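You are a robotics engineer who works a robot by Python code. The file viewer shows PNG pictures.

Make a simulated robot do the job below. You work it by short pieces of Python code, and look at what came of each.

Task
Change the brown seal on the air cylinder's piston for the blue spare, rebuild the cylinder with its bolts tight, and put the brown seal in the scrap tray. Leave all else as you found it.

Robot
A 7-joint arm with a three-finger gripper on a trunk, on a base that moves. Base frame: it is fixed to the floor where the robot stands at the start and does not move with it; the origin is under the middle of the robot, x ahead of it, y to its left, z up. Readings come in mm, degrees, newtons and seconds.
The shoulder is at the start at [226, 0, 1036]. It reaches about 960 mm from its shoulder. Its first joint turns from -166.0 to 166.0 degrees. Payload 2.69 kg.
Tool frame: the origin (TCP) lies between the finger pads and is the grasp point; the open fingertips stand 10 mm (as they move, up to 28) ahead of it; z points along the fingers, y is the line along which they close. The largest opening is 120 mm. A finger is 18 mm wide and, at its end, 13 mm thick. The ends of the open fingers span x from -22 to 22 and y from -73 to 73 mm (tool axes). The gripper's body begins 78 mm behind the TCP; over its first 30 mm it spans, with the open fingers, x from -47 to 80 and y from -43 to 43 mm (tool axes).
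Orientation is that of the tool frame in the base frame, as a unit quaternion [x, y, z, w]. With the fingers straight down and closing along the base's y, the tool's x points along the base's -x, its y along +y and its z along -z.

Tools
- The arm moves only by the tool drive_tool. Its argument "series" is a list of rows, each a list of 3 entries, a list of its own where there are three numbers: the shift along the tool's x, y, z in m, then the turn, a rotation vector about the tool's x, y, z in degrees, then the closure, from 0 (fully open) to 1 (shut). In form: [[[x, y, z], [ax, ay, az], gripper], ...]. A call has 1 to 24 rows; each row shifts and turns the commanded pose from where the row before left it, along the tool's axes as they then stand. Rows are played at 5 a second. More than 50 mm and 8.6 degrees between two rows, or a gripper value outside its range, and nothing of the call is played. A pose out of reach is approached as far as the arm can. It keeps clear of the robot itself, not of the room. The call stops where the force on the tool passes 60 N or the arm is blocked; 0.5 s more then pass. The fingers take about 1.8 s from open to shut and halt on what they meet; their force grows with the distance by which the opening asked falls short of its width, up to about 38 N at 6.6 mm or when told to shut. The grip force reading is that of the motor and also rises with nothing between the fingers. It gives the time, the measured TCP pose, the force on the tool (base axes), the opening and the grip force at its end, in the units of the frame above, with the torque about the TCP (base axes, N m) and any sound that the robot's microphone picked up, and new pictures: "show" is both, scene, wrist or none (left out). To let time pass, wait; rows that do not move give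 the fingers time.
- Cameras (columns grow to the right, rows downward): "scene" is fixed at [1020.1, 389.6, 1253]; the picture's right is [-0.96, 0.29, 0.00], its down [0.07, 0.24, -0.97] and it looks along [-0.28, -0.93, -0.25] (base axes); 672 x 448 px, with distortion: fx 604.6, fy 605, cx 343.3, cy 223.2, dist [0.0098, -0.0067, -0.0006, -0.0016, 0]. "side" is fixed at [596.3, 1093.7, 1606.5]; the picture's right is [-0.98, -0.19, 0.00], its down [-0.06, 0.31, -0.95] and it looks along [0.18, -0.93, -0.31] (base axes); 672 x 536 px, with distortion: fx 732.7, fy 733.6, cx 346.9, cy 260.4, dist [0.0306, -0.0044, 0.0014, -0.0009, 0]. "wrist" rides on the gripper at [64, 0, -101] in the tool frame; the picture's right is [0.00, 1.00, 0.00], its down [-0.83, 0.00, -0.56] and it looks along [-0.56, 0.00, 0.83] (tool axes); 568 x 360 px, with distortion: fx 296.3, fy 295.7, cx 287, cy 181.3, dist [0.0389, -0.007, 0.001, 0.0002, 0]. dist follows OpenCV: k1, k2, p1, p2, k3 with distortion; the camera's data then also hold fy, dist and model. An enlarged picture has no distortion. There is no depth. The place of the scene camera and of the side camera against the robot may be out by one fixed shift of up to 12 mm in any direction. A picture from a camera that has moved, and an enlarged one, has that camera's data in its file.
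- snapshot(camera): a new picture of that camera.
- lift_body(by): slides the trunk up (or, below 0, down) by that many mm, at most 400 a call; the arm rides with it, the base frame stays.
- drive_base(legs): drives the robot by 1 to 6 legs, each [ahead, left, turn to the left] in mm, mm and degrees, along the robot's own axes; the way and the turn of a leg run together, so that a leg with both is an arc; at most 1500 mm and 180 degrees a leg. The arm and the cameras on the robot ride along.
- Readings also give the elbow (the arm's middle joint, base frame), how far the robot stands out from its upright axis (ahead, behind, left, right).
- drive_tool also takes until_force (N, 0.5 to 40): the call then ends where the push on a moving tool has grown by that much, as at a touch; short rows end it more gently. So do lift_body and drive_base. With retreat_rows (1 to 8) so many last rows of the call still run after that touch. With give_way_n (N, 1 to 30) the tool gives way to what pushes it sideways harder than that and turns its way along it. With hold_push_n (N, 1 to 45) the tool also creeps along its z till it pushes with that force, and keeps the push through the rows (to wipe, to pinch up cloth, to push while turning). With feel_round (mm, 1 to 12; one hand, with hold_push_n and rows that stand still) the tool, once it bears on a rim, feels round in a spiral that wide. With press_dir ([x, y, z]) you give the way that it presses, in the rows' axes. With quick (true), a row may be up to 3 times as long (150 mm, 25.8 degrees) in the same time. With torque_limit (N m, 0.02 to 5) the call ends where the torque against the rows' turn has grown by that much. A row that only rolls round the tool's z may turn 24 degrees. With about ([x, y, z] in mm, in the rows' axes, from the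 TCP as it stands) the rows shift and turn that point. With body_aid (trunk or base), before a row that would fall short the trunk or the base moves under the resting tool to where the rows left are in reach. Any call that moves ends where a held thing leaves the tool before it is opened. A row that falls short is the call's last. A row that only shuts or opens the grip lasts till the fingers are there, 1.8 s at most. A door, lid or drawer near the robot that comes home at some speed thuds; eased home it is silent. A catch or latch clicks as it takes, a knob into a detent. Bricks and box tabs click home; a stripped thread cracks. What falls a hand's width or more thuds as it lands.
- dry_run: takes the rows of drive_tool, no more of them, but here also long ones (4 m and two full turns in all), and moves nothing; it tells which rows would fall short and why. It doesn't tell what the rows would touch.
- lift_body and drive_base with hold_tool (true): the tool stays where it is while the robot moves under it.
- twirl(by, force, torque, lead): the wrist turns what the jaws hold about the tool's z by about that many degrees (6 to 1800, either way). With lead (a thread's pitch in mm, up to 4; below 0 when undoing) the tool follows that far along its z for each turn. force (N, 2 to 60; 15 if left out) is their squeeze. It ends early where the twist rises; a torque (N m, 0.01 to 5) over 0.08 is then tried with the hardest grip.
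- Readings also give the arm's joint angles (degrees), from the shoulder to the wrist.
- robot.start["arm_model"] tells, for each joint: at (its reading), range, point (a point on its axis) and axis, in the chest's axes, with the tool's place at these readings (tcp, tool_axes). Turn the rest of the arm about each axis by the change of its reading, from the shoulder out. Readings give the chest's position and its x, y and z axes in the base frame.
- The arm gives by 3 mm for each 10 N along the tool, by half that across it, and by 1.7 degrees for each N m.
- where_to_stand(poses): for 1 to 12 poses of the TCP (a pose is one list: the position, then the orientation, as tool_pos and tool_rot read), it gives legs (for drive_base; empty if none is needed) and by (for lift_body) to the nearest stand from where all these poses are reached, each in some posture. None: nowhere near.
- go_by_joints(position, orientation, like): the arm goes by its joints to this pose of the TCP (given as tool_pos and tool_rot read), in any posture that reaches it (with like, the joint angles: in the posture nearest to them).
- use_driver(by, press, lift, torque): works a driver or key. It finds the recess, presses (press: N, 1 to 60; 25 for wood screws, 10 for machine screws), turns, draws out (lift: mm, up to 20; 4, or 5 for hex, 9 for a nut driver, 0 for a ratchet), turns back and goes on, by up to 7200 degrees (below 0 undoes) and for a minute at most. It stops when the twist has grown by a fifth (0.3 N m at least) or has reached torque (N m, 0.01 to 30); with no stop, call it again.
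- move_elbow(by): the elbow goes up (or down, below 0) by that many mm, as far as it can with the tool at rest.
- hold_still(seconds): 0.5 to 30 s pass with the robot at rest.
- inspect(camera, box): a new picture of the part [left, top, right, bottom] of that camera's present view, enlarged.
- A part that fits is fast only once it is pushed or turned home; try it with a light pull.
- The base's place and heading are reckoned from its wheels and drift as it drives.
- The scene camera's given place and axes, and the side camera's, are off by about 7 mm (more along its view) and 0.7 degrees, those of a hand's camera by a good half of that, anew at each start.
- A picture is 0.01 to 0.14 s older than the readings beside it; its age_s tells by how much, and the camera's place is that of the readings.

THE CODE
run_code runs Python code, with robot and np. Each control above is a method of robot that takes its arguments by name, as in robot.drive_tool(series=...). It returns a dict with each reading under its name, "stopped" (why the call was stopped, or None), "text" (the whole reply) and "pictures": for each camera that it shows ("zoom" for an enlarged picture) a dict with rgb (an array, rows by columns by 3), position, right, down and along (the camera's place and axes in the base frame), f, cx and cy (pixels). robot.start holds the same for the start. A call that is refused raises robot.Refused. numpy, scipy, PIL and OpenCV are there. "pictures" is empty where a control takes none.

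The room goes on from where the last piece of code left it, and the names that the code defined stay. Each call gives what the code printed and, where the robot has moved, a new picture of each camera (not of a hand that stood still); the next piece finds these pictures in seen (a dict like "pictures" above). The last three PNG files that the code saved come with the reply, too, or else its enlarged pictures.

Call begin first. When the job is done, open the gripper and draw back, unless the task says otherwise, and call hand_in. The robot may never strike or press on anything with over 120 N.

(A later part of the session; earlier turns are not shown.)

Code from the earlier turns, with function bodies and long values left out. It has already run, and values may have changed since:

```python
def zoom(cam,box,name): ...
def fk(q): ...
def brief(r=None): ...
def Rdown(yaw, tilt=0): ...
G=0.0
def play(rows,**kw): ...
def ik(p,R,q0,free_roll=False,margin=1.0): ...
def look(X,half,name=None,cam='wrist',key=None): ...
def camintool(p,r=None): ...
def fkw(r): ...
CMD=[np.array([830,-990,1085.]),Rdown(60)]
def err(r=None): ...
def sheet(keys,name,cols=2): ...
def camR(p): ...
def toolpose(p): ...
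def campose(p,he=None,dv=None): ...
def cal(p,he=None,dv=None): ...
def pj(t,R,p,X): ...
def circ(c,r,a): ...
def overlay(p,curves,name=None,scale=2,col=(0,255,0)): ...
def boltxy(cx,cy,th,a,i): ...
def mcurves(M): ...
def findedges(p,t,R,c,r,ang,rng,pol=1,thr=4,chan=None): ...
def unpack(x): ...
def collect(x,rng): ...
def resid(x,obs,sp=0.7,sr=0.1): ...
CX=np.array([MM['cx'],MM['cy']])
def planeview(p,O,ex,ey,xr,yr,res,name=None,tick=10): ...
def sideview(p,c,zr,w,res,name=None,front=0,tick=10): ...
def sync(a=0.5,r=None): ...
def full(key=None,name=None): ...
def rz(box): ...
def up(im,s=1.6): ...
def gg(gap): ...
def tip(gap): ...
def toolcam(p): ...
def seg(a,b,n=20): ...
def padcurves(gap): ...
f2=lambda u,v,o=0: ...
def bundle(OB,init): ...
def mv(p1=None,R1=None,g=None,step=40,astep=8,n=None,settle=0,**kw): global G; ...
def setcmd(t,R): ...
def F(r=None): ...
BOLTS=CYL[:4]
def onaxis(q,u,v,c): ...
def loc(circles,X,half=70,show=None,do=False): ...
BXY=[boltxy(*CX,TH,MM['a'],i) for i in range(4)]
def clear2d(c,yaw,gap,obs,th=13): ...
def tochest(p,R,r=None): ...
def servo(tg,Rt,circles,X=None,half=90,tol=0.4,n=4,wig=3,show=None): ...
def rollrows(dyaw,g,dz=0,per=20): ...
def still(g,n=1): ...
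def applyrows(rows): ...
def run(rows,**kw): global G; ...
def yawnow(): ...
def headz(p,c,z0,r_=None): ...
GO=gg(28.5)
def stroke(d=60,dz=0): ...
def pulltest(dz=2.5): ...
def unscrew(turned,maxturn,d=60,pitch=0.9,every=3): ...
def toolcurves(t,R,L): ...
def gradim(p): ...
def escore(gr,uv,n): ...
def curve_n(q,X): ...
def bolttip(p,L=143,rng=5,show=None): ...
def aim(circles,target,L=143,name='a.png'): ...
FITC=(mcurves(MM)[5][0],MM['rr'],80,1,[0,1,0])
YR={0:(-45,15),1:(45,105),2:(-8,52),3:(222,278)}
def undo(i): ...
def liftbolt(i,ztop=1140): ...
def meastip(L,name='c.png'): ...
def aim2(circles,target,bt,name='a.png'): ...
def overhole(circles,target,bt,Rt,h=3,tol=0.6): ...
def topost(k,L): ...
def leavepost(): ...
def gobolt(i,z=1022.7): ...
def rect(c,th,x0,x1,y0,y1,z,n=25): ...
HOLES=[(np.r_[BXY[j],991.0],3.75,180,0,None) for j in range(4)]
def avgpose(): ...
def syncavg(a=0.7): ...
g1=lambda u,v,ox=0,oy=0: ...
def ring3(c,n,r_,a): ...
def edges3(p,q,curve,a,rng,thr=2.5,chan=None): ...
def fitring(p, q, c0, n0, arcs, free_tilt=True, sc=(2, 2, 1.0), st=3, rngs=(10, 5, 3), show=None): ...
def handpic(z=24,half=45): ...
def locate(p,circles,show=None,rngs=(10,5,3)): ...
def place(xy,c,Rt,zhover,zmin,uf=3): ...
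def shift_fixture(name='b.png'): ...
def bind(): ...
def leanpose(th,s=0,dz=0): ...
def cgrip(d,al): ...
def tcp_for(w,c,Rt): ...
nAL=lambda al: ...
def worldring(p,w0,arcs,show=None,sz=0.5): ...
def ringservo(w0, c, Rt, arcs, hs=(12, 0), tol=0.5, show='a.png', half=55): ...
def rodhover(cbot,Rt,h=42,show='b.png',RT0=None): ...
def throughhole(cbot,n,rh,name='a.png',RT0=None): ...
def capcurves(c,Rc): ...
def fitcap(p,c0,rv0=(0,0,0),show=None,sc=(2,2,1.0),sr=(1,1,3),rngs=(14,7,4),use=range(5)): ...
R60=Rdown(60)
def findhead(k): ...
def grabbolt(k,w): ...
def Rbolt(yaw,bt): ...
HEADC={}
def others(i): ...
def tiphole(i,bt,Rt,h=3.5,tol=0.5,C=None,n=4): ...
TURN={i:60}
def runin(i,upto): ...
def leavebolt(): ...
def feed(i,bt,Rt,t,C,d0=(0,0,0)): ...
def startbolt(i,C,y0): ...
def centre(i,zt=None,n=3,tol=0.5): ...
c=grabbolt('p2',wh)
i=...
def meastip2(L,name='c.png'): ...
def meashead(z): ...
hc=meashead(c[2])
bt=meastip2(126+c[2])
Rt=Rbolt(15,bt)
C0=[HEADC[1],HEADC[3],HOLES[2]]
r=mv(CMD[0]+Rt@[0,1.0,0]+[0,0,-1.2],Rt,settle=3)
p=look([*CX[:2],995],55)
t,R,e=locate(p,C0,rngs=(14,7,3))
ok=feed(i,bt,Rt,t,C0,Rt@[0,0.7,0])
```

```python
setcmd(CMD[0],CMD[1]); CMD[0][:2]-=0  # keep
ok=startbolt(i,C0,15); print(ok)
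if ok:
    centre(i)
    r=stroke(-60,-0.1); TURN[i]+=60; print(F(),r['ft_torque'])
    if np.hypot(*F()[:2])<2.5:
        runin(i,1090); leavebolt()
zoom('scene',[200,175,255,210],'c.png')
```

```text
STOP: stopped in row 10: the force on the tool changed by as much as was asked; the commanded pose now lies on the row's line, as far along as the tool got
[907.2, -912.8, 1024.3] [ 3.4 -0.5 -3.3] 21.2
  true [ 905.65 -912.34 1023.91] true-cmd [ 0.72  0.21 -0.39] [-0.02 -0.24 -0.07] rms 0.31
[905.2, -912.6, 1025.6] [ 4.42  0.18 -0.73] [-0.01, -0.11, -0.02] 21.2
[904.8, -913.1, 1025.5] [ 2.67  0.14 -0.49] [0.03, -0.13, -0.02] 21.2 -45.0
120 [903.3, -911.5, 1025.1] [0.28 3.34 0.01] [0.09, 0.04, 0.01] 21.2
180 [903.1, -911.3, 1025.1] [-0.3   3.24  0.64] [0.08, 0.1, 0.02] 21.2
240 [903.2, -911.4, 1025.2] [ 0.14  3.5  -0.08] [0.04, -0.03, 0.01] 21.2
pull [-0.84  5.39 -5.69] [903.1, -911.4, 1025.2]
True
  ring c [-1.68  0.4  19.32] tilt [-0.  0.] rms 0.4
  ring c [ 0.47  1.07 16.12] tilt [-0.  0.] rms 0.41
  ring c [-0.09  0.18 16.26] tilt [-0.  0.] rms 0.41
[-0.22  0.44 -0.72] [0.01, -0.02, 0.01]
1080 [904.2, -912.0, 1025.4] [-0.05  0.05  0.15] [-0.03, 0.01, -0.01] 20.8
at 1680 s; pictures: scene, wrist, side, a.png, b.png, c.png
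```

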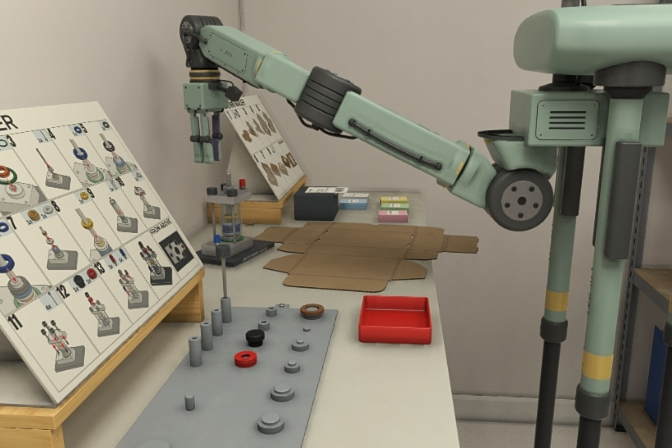

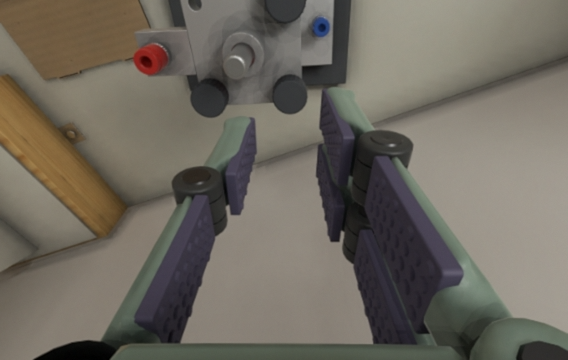

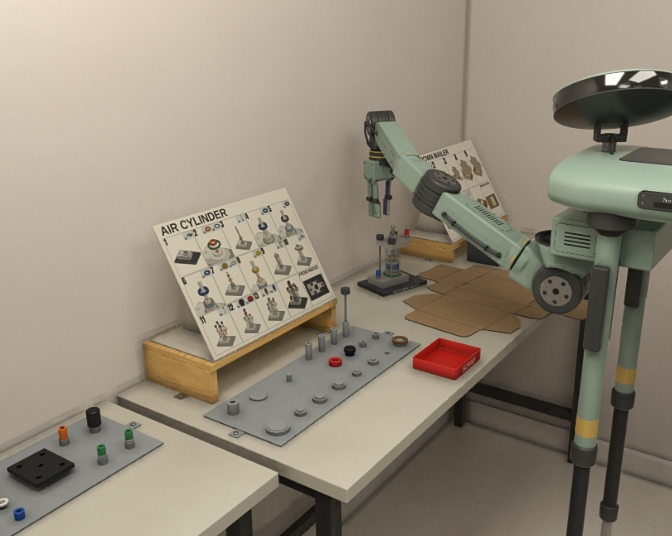

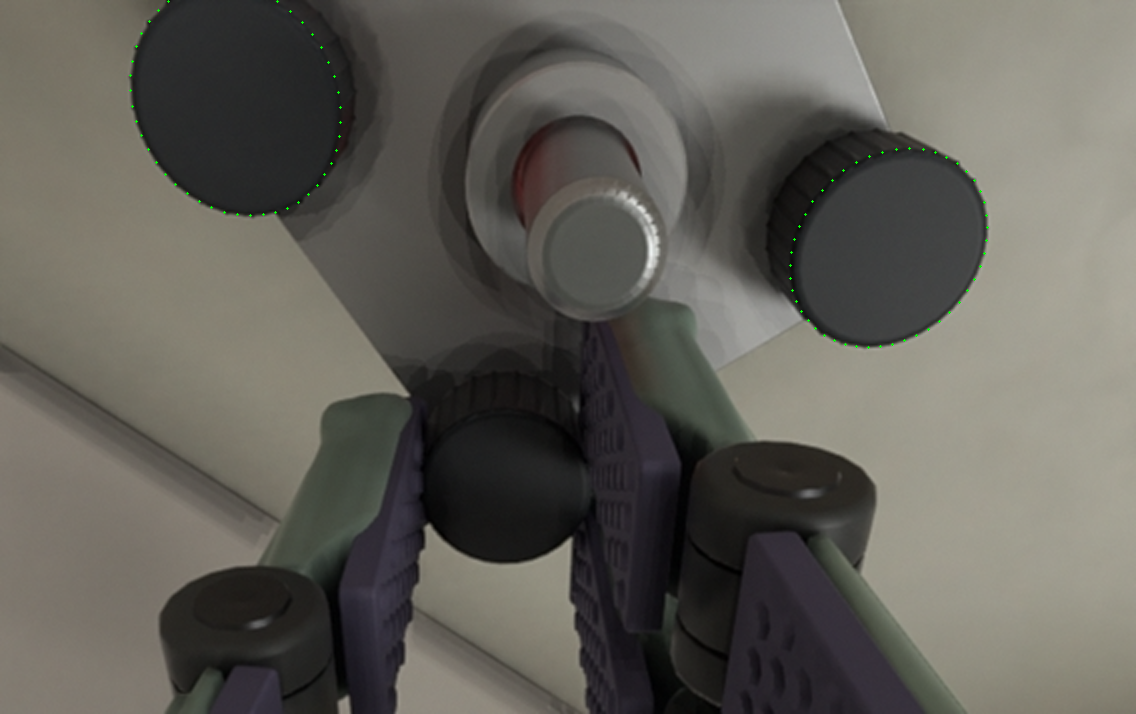

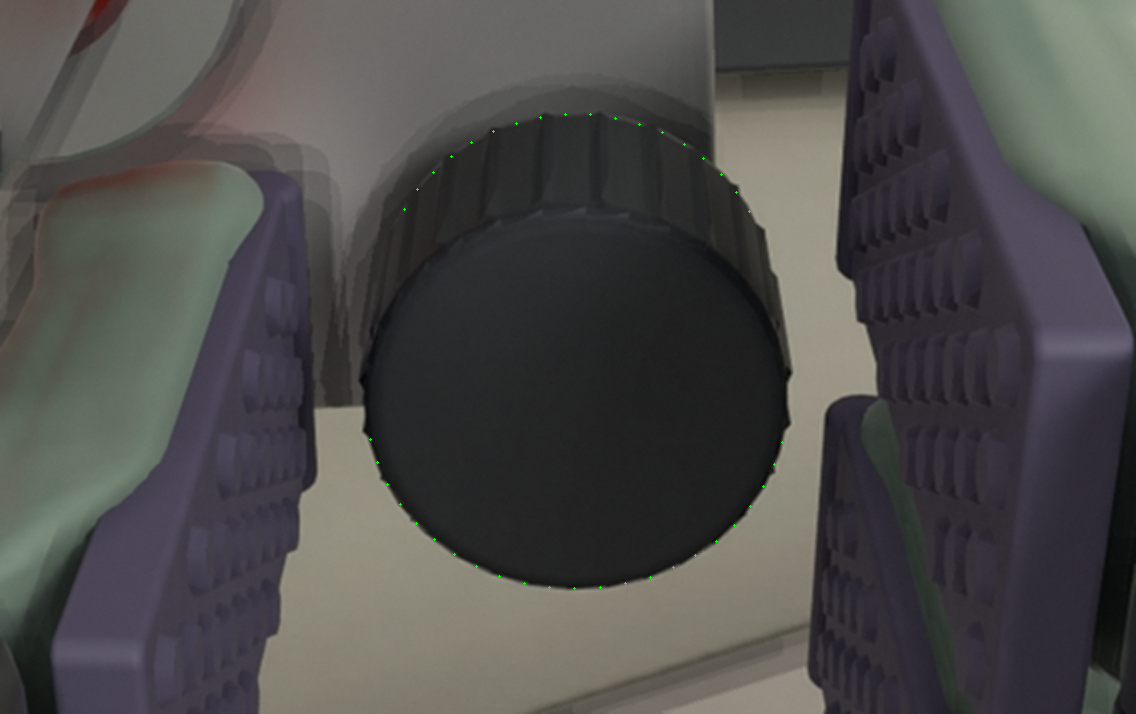

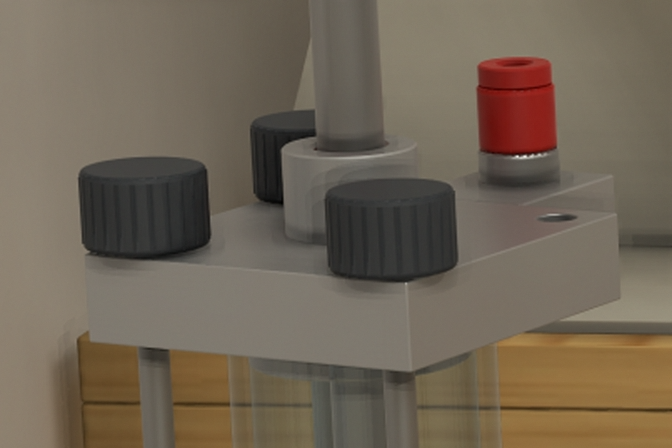

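```python
HEADC[0]=(np.r_[BXY[0],1005.8],BOLTS[0][1],80,1,None)
mv([850,-780,1088],Rdown(10),g=gg(36)); mv([880,-600,1080],R60)
wh=findhead('p1')
c=grabbolt('p1',wh)
if c is not None:
    mv([850,-700,1140],Rdown(45),settle=3); bt=meastip2(126+c[2]); print(bt)
    assert np.hypot(*bt[:2])<2.5
    i=2; Rt=Rbolt(52,bt)
    mv([795,-820,1143],Rt,step=20); mv([795,-895,1143],Rt,step=12)
    r=mv(np.r_[BXY[2],991+7.5]-Rt@bt,Rt,step=5,until_force=2,settle=3); brief(); print(err())
    C2=[HEADC[1],HEADC[3],FITC,HEADC[0]]
    if not r['stopped']:
        t,R,off=tiphole(i,bt,Rt,tol=0.7,n=3,C=C2)
```

```text
ring c [-1.61  1.   54.83] tilt [-0.  0.] rms 0.65
head [ 929.07 -524.67  982.76] [-1.19  1.24  1.76]
  ring c [-0.53 -0.95 18.62] tilt [-0.  0.] rms 0.39
  ring c [-0.17 -0.43 16.73] tilt [-0.  0.] rms 0.28
gap 20.7 [0.03 0.17 0.02]
[-0.6  0.4 -0.6]
[(np.float64(-4.65), np.float64(10.2)), (np.float64(-1.45), np.float64(12.0))]
[ -1.45   1.7  142.73]
t 1704.9 pos [834.3, -917.6, 1142.5] z [0.001, -0.02, -1.0] F [-1.1, 0.1, -0.7] T [0.03, 0.0, 0.01] gap 20.7 gf 37.5 stop None
   q [-8.2, 120.3, 82.6, 52.7, 68.5, 112.1, 52.9] elbow [718.3, -607.1, 1227.6] trunk [-615.0, -2.0]
   >> mean force: [0.27, 0.0, -0.41]
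   >> joints allow a turn about the tool's z of: [120.0, -220.0]
(array([ 2.8 , -1.15,  1.25]), array([-0.07,  0.18, -0.05]))
  tip-hole [ 1.77 -0.74  8.4 ] rms 0.16 true-cmd [ 2.16 -0.56  0.89]
  tip-hole [-0.39 -0.51  3.11] rms 0.26 true-cmd [-0.01 -0.38 -0.39]
at 1706 s; pictures: scene, wrist, side, c.png, a.png, b.png
```

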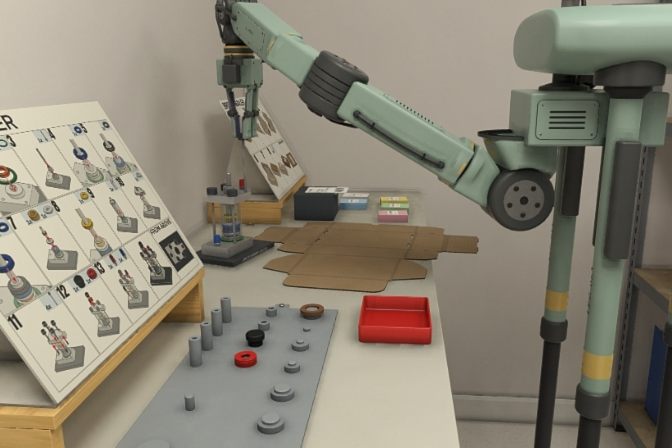

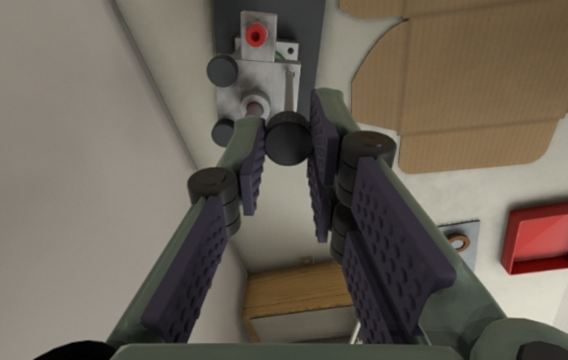

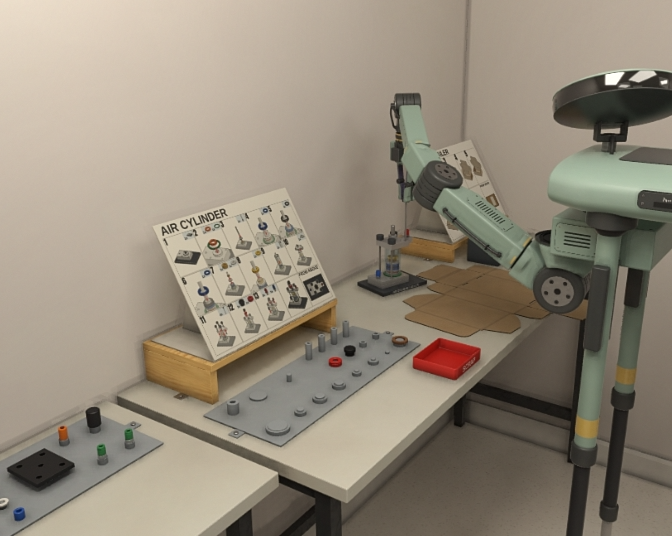

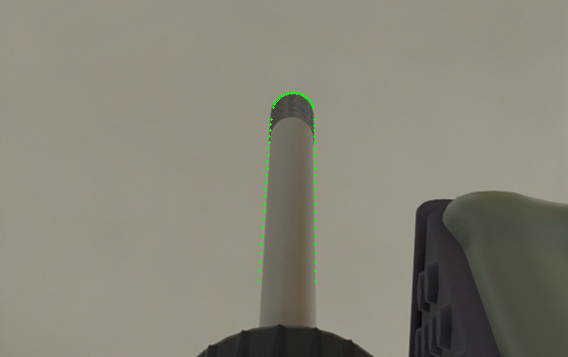

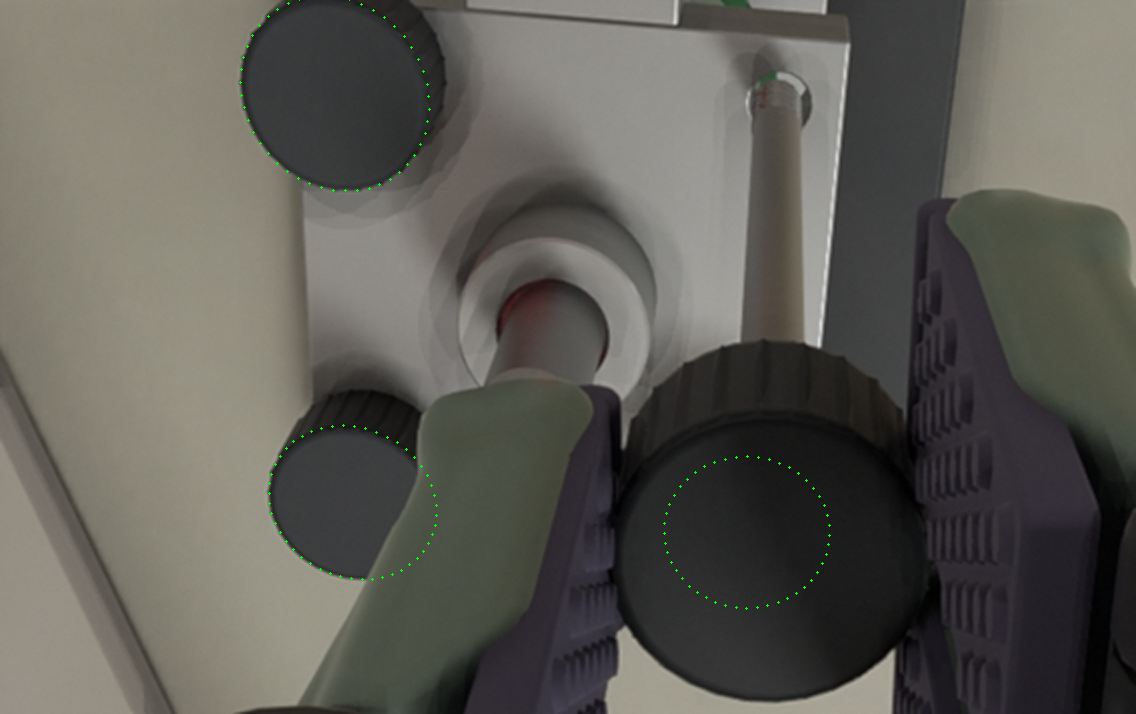

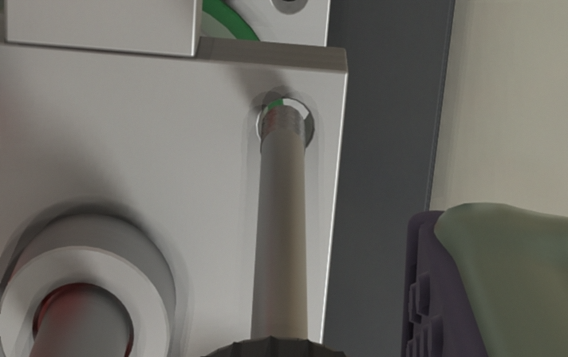

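```python
C2=[HEADC[3],FITC,HEADC[0]]
ok=feed(i,bt,Rt,t,C2); print(ok)
zoom('scene',[228,224,258,248],'b.png'); zoom('side',[392,264,414,284],'c.png')
```

```text
[832.9, -915.6, 1128.7] [ 0.3  0.2 -0.7]
  true [ 831.75 -916.46 1096.58] true-cmd [ 0.25 -0.01  1.58] [-0.12  0.18  0.44] rms 0.18
   tip [-0.19 -0.32 66.63] [-0.48 -0.26 -0.55]
  true [ 831.26 -915.75 1060.11] true-cmd [-0.24  0.7   0.11] [-0.11 -0.03 -0.01] rms 0.29
   tip [-0.17  0.42 30.16] [ 0.19 -0.3  -0.65]
  true [ 830.65 -915.9  1034.51] true-cmd [-0.85  0.55  0.56] [-0.11 -0.01 -0.08] rms 0.31
   tip [-0.84  0.27  4.56] [ 0.62  0.33 -0.43]
True
at 1715 s; pictures: scene, wrist, side, a.png, b.png, c.png
```

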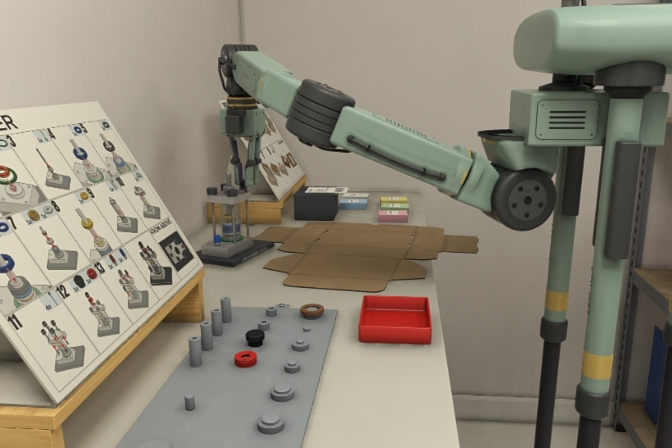

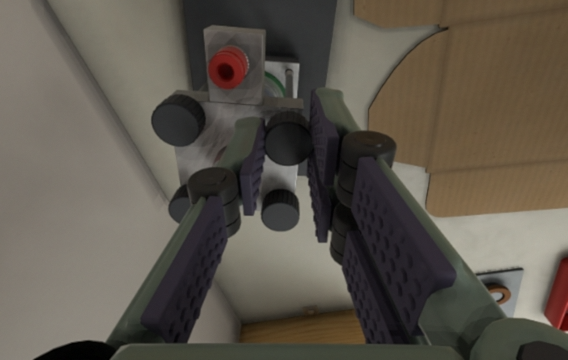

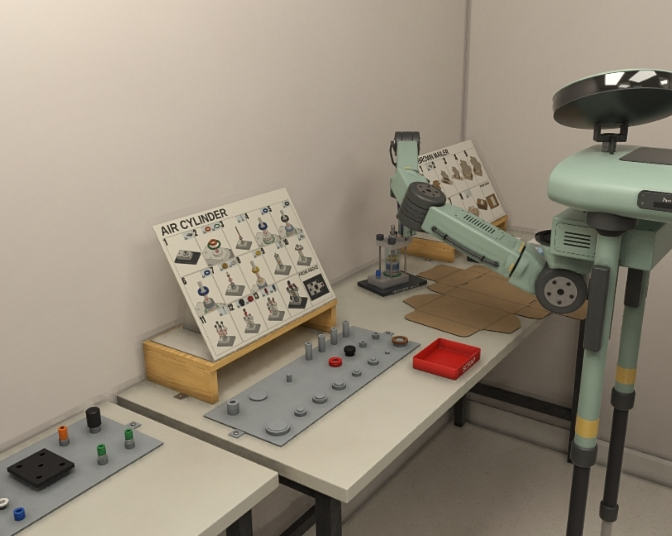

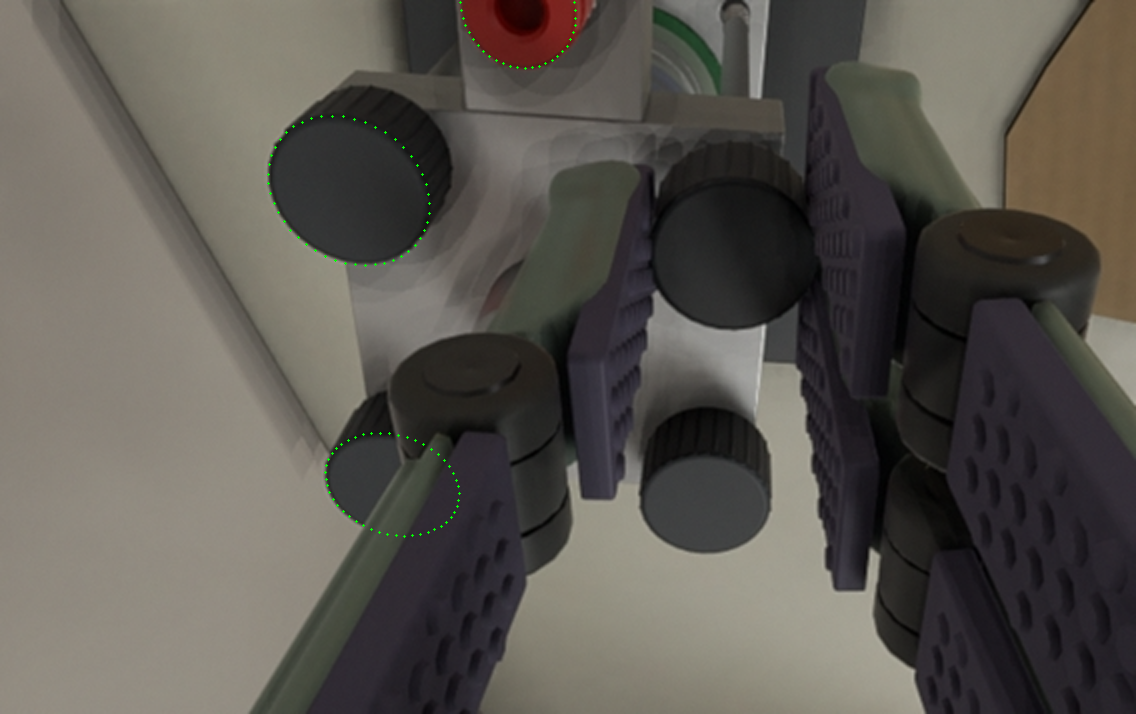

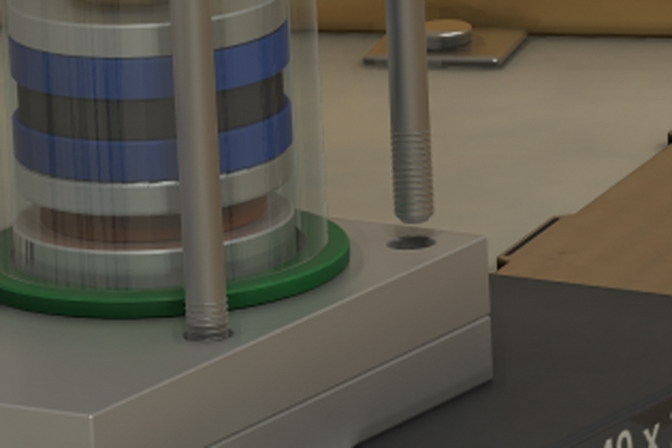

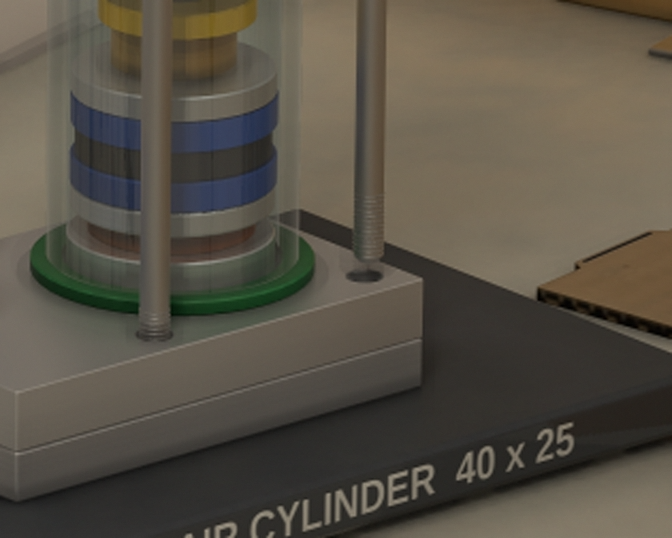

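```python
r=mv(CMD[0]+[0.6,-0.2,-1.6],settle=1)
ok=startbolt(i,C2+[HEADC[1]],52); print(ok)
if ok:
    centre(i)
    r=stroke(-60,-0.1); TURN[i]+=60; print(F(),r['ft_torque'])
    if np.hypot(*F()[:2])<2.5:
        runin(i,1090)
run(still(GO,3))
zoom('scene',[200,175,260,215],'c.png')
```

```text
STOP: stopped in row 8: the force on the tool changed by as much as was asked; the commanded pose now lies on the row's line, as far along as the tool got
[832.1, -916.6, 1025.2] [-1.4  0.2 -2.8] 20.7
  true [ 831.38 -916.69 1025.98] true-cmd [-0.08 -0.45  0.78] [ 0.03  0.16 -0.02] rms 0.31
[831.8, -917.3, 1027.2] [-0.59 -0.22 -1.51] [-0.02, 0.0, 0.01] 20.7
[831.4, -917.4, 1027.1] [-0.21 -0.57 -0.56] [0.0, 0.02, -0.03] 20.7 -7.99999999999999
120 [831.8, -918.0, 1026.7] [-0.49 -1.08 -0.21] [-0.01, 0.02, 0.01] 20.7
180 [831.9, -918.1, 1026.6] [-0.27  0.1   0.06] [-0.02, -0.02, 0.0] 20.7
240 [831.0, -917.5, 1027.0] [0.21 0.2  0.33] [-0.01, 0.03, -0.03] 20.7
pull [-0.84  0.41 -4.52] [831.1, -917.5, 1027.0]
True
  ring c [ 0.48  0.13 18.01] tilt [ 0. -0.] rms 0.42
[-0.13  0.36 -0.05] [0.0, -0.01, 0.01]
1080 [832.1, -917.7, 1027.1] [-1.02  0.48 -0.04] [0.02, 0.05, -0.05] 20.7
at 1787 s; pictures: scene, wrist, side, a.png, b.png, c.png
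```

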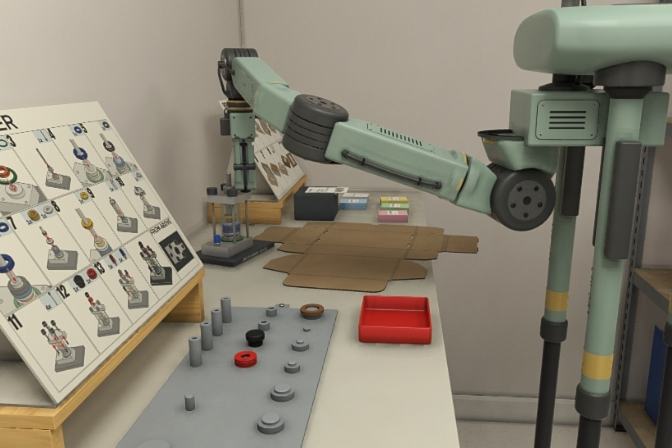

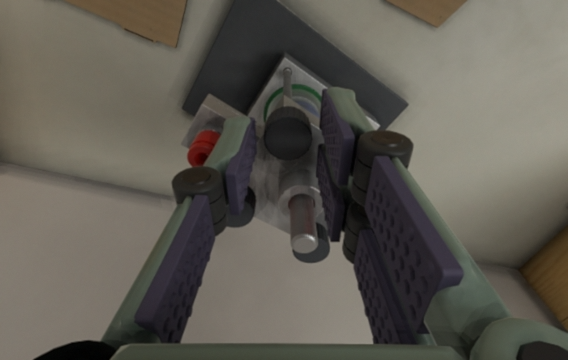

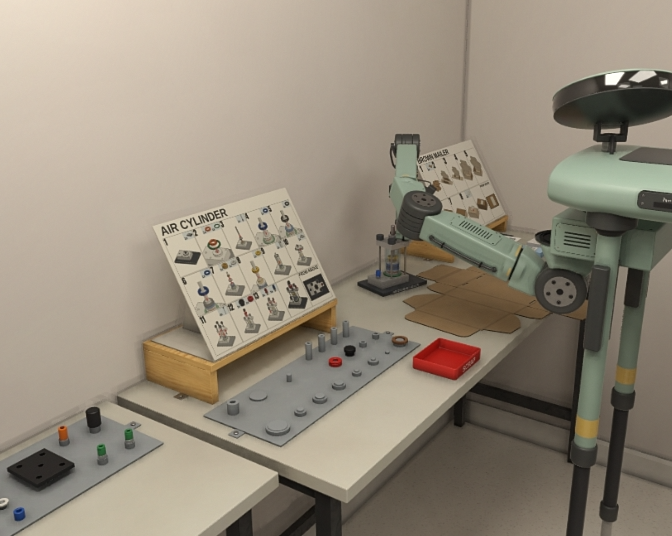

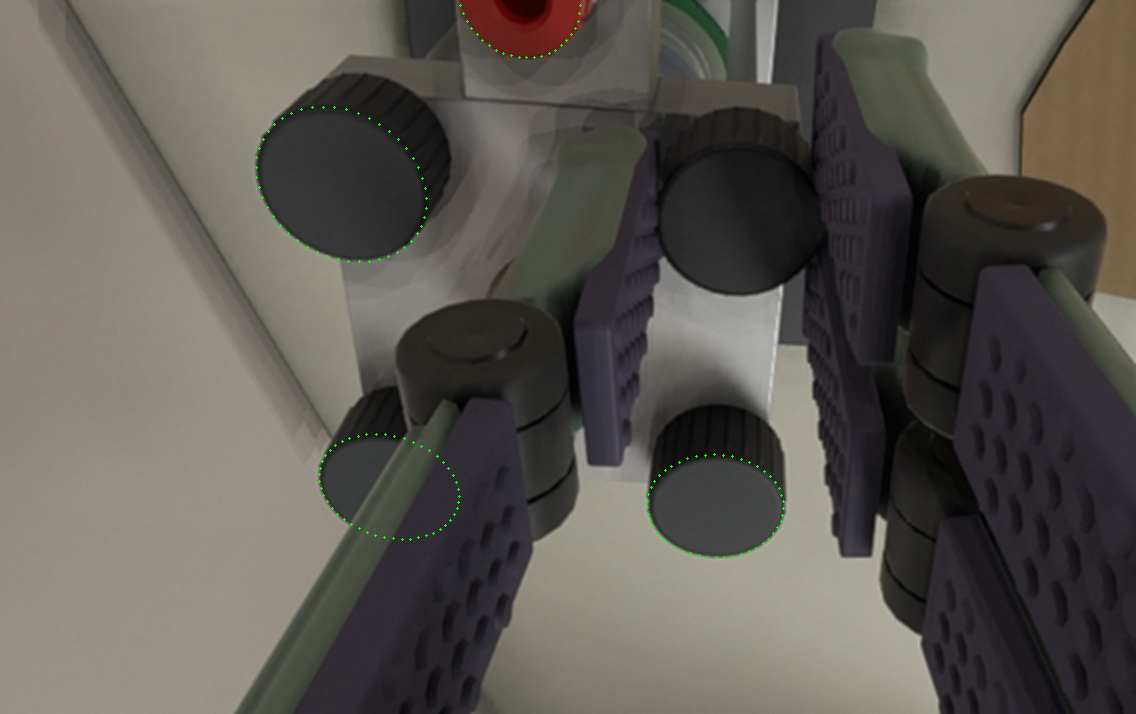

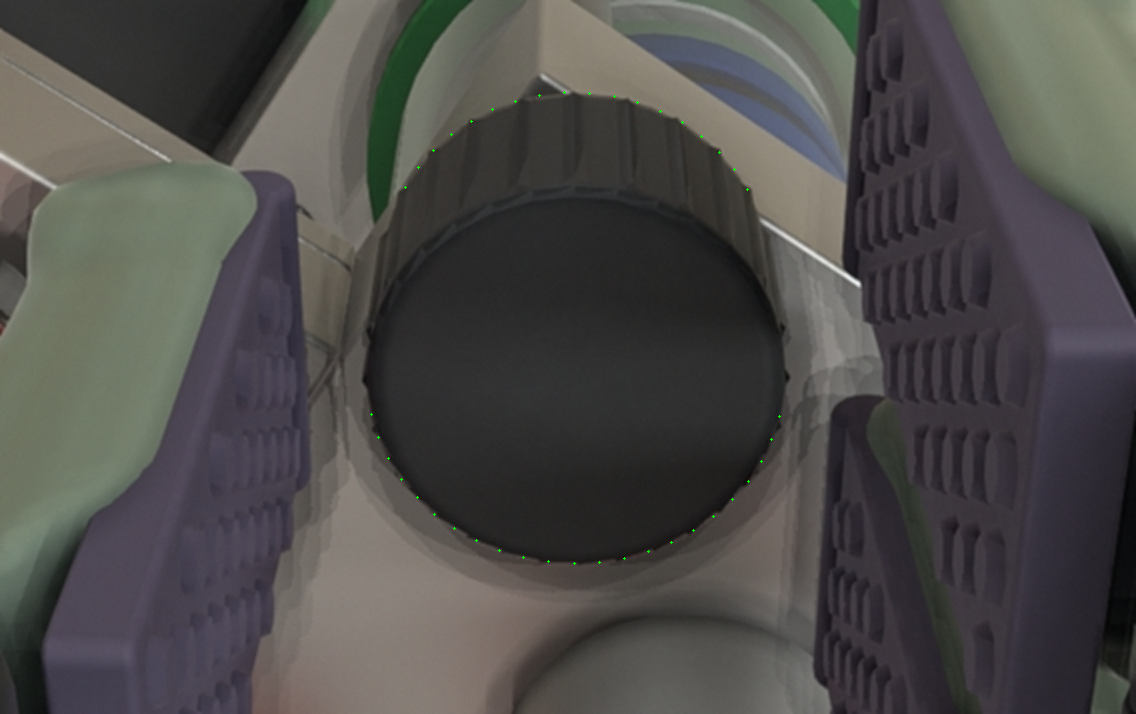

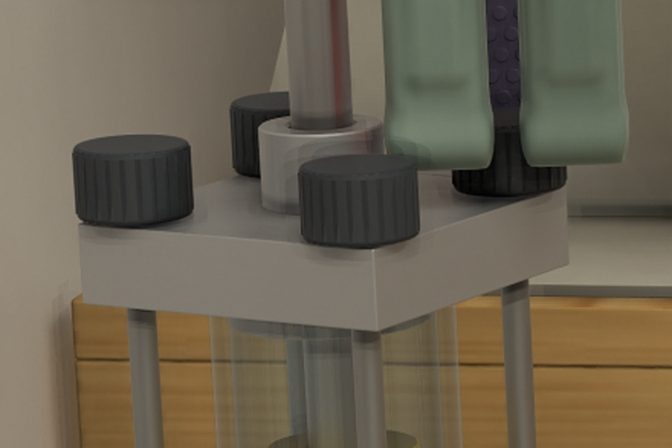

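```python
def yw(i):
    y=yawnow(); m=np.mean(YR[i]); return (y-m+180)%360-180+m
def Tz(n=3):
    v=[]
    for k in range(n):
        r=play(still(G,1)); v.append(r['ft_torque'][2])
    return float(np.mean(v))
def snug(i,lim=0.15,per=5,maxn=10,g=1.0):
    for k in range(maxn):
        run(still(GO,2)+rollrows(YR[i][1]-yw(i),GO)+still(GO)+still(g,3))
        y0=yw(i); P=CMD[0].copy()
        r=run(rollrows(YR[i][0]-y0,g,0,per=per)+still(g,1),torque_limit=lim)
        if r['stopped']: CMD[0]=P
        TURN[i]+=y0-yw(i); print(i,round(TURN[i]),r['tool_pos'],F(),r['ft_torque'],r['finger_gap'])
        if r['stopped']: print(r['stopped']); return True
    return False
mv(CMD[0]+[0,0,-4],step=2,until_force=3,settle=2); centre(i)
res=snug(2)
print(Tz())
zoom('scene',[200,175,260,215],'c.png')
```

```text
ring c [ 0.33  0.16 16.71] tilt [ 0. -0.] rms 0.37
2 1140 [831.3, -916.9, 1021.3] [-0.8 -2.5 -0.2] [-0.02, 0.02, 0.02] 20.2
2 1200 [831.3, -917.0, 1021.5] [-1.2  0.7  0.8] [-0.01, 0.05, 0.04] 20.2
2 1260 [830.9, -917.0, 1023.5] [-0.7  0.  -0.1] [-0.02, 0.02, 0.03] 20.6
2 1320 [831.9, -916.2, 1023.2] [ 0.  -0.5  0.8] [-0.02, 0.03, 0.04] 20.8
2 1380 [832.6, -916.8, 1022.1] [-0.4  0.2  1.2] [0.02, -0.02, 0.01] 20.8
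2 1440 [831.9, -917.4, 1022.0] [ 0.1 -1.7  2.3] [0.05, 0.0, 0.04] 20.6
2 1500 [832.1, -918.2, 1021.9] [-0.6  1.1 -0.1] [0.01, -0.01, 0.05] 20.7
  STOP: stopped in row 11: the torque grew by the amount asked; the commanded pose is now the measured one
2 1547 [831.1, -917.1, 1023.5] [ 0.  -0.1 -0.9] [0.01, -0.04, 0.0] 20.3
stopped in row 11: the torque grew by the amount asked; the commanded pose is now the measured one
-0.02
at 1840 s; pictures: scene, wrist, side, b.png, c.png
```

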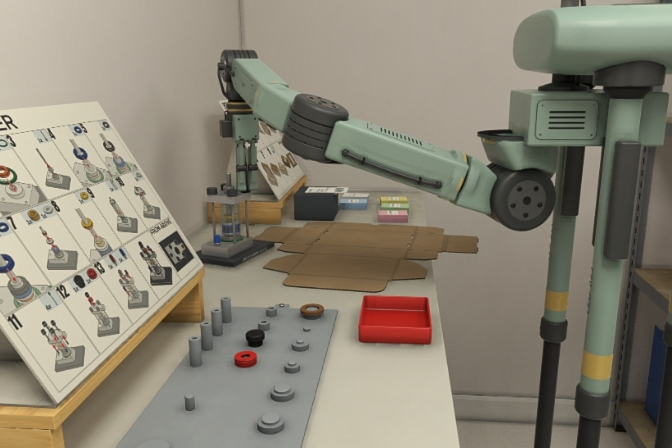

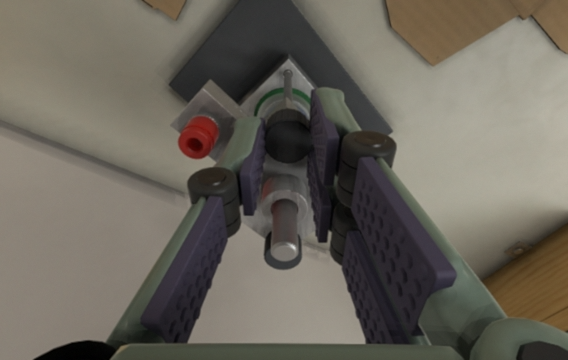

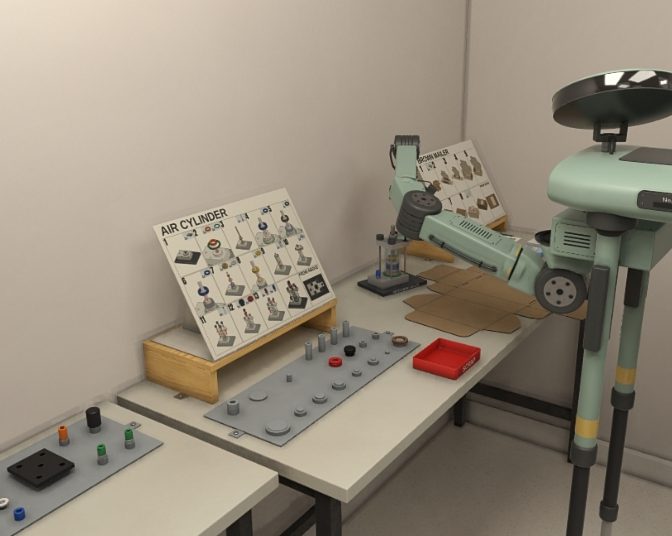

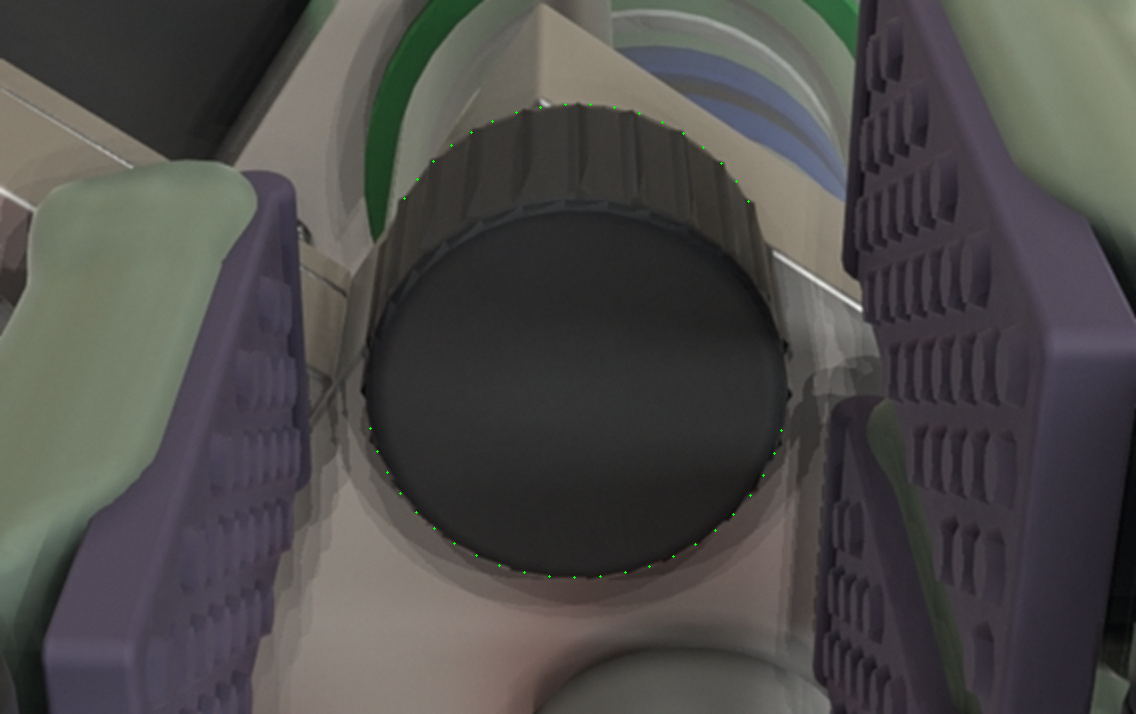

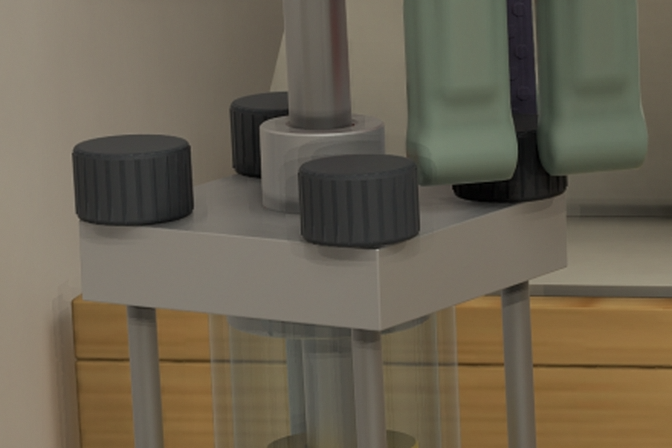

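```python
HEADC[2]=BOLTS[2]
def tobolt(i,z=1022.3,y=None):
    C=[HEADC[j] for j in range(4)]+[FITC]; Rt=Rdown(YR[i][0] if y is None else y)
    mv([*BXY[i],1078],Rt,g=GO,settle=3)
    p,t,R=loc(C,[*CX[:2],1005],85,do=True,show='a.png')
    mv([*BXY[i],1042],Rt,step=12,settle=2)
    p,t,R=loc(C,[*BXY[i],1005],110,do=True)
    r=mv([*BXY[i],z],Rt,step=3,until_force=4,settle=2)
    if r['stopped']: raise RuntimeError('touch')
    return centre(i)
leavebolt()
i=0; tobolt(0)
res=snug(0)
HEADC[0]=BOLTS[0]
run(still(GO,3))
zoom('scene',[200,175,260,215],'c.png')
```

```text
true [ 904.77 -912.95 1085.46] true-cmd [ 0.19 -0.47  7.46] [-0.15  0.02  0.28] rms 0.44
  true [ 904.49 -911.9  1042.46] true-cmd [-0.1   0.57  0.46] [-0.07 -0.11 -0.05] rms 0.19
  ring c [ 0.4  -0.22 15.8 ] tilt [-0.  0.] rms 0.6
0 1140 [905.8, -911.6, 1021.2] [-0.4 -2.8 -0.2] [-0.04, 0.0, 0.04] 20.5
0 1200 [904.9, -913.1, 1020.1] [-0.7 -2.6 -0.5] [-0.04, 0.0, 0.05] 20.5
0 1260 [905.7, -911.9, 1020.5] [-1.3 -2.1 -0.3] [0.02, 0.04, 0.06] 20.5
0 1320 [905.8, -912.0, 1020.8] [-0.1 -1.6  0. ] [-0.01, 0.02, 0.11] 20.5
0 1380 [904.6, -912.2, 1021.9] [ 0.7 -2.6  1.4] [-0.04, -0.01, 0.08] 20.5
0 1440 [905.2, -913.4, 1021.8] [-0.7 -1.5  0. ] [0.0, -0.04, 0.1] 20.5
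  STOP: stopped in row 13: the torque grew by the amount asked; the commanded pose is now the measured one
0 1500 [905.2, -913.5, 1021.4] [-0.3 -1.2  0.7] [-0.02, 0.11, -0.04] 20.5
stopped in row 13: the torque grew by the amount asked; the commanded pose is now the measured one
at 1896 s; pictures: scene, wrist, side, a.png, b.png, c.png
```

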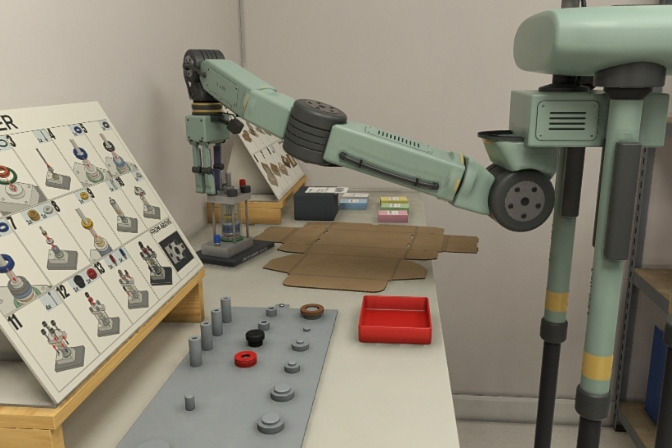

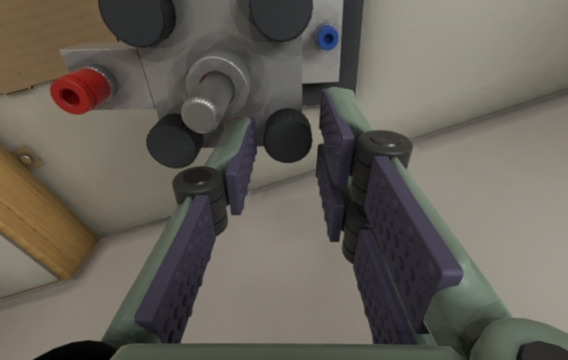

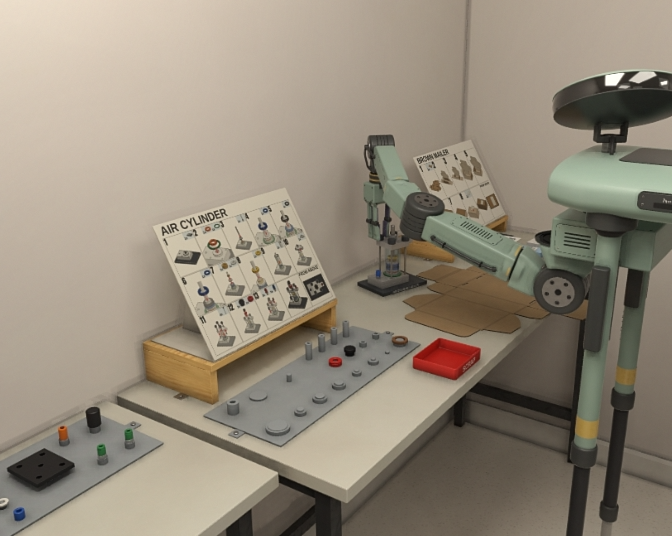

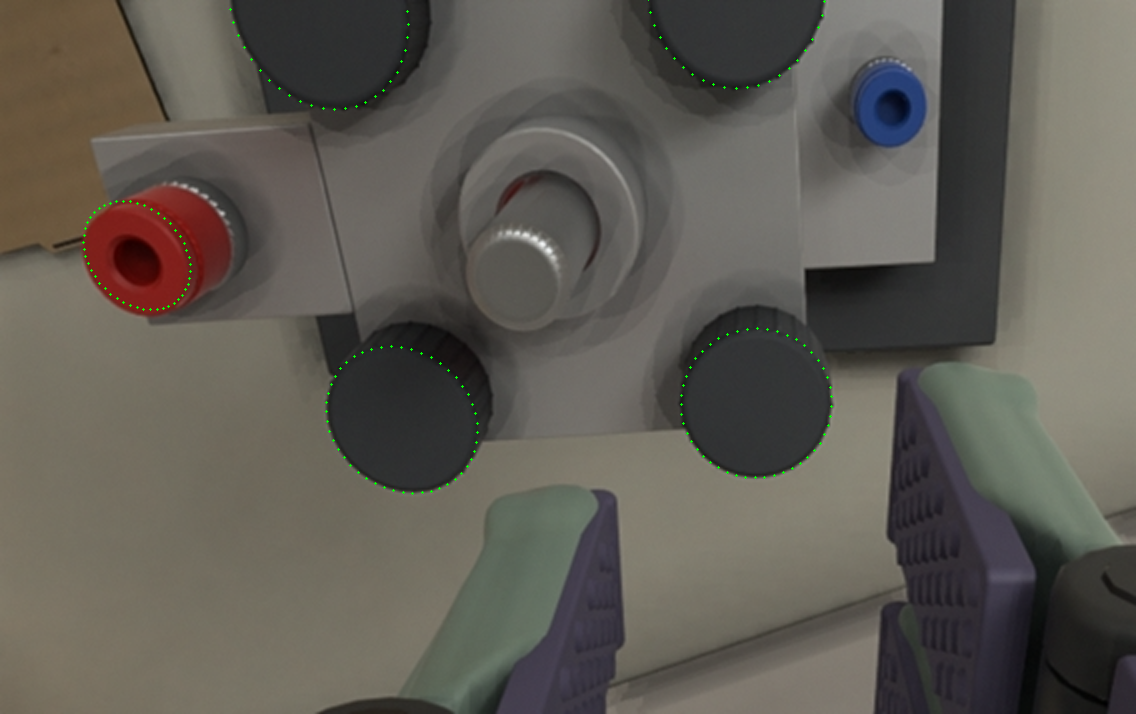

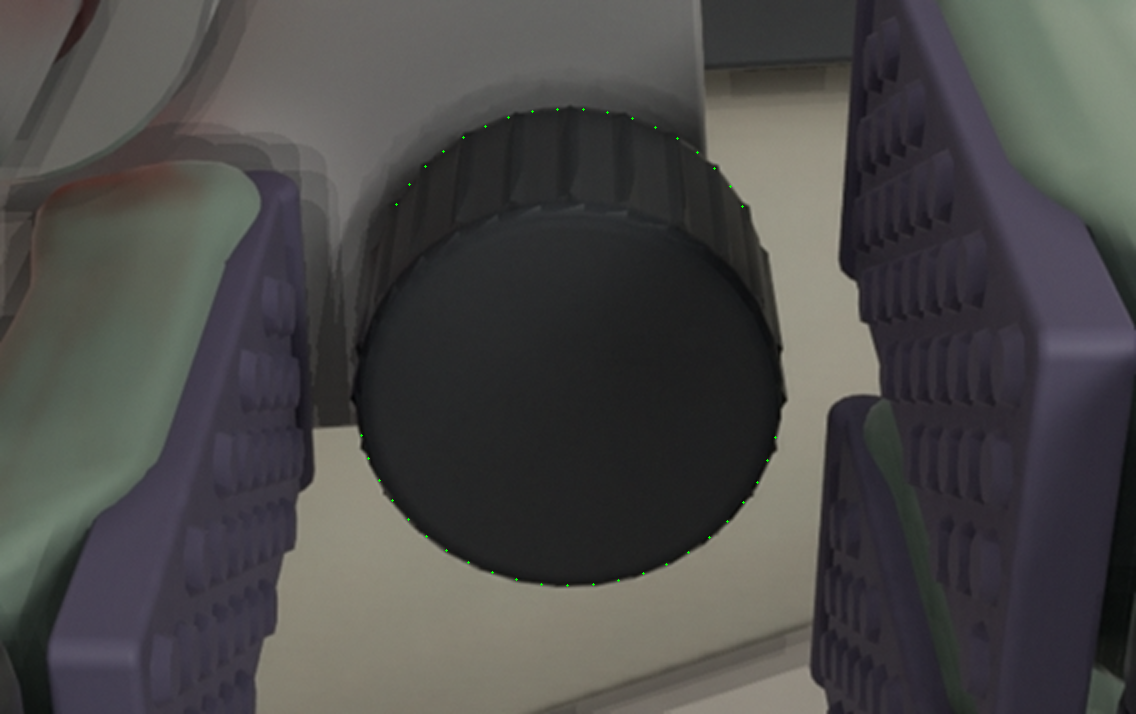

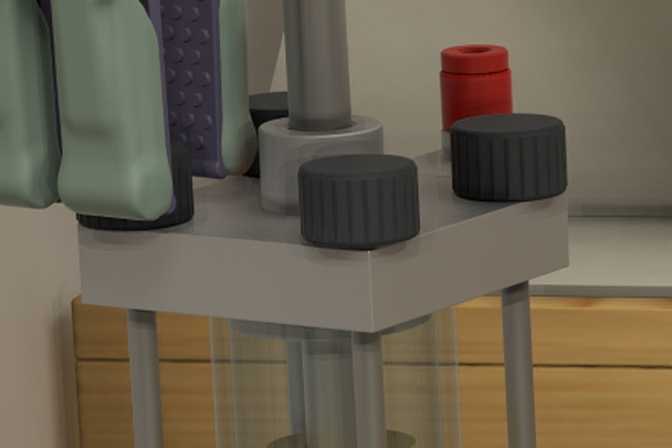

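```python
leavebolt()
i=1; tobolt(1)
res=snug(1); HEADC[1]=BOLTS[1]
leavebolt()
zoom('scene',[200,175,260,215],'c.png')
```

```text
true [ 865.06 -878.79 1078.49] true-cmd [-0.82 -0.61  0.49] [ 0.16 -0.33  0.28] rms 0.16
  true [ 866.31 -877.52 1041.91] true-cmd [ 0.44  0.66 -0.09] [-0.25  0.33 -0.35] rms 0.2
  ring c [-0.52 -0.   16.43] tilt [ 0. -0.] rms 0.43
  ring c [-0.85  0.1  16.9 ] tilt [-0. -0.] rms 0.4
  ring c [ 0.37 -0.36 16.49] tilt [ 0. -0.] rms 0.45
  ring c [ 0.5   0.61 17.08] tilt [-0. -0.] rms 0.39
1 1140 [866.8, -879.6, 1022.7] [-3.  -1.7  0.1] [-0.02, 0.02, 0.01] 21.4
1 1200 [866.5, -876.8, 1022.4] [-1.4 -3.2  0.4] [-0.01, 0.03, 0.03] 21.4
1 1260 [866.5, -876.8, 1022.3] [-2.1 -1.8  0.7] [-0.05, 0.0, -0.01] 21.4
1 1320 [866.6, -876.7, 1022.5] [ 1.  -0.6 -0.5] [0.0, -0.02, 0.0] 20.7
1 1380 [866.6, -876.6, 1022.4] [0.2 0.3 0.2] [0.02, 0.02, 0.02] 21.3
1 1440 [866.5, -876.7, 1022.7] [-1.3 -2.2  0.2] [0.01, 0.02, 0.08] 21.3
  STOP: stopped in row 8: the torque grew by the amount asked; the commanded pose is now the measured one
1 1475 [867.6, -878.7, 1023.5] [0.1 0.2 0. ] [-0.02, -0.02, -0.06] 20.7
stopped in row 8: the torque grew by the amount asked; the commanded pose is now the measured one
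at 1956 s; pictures: scene, wrist, side, a.png, b.png, c.png
```

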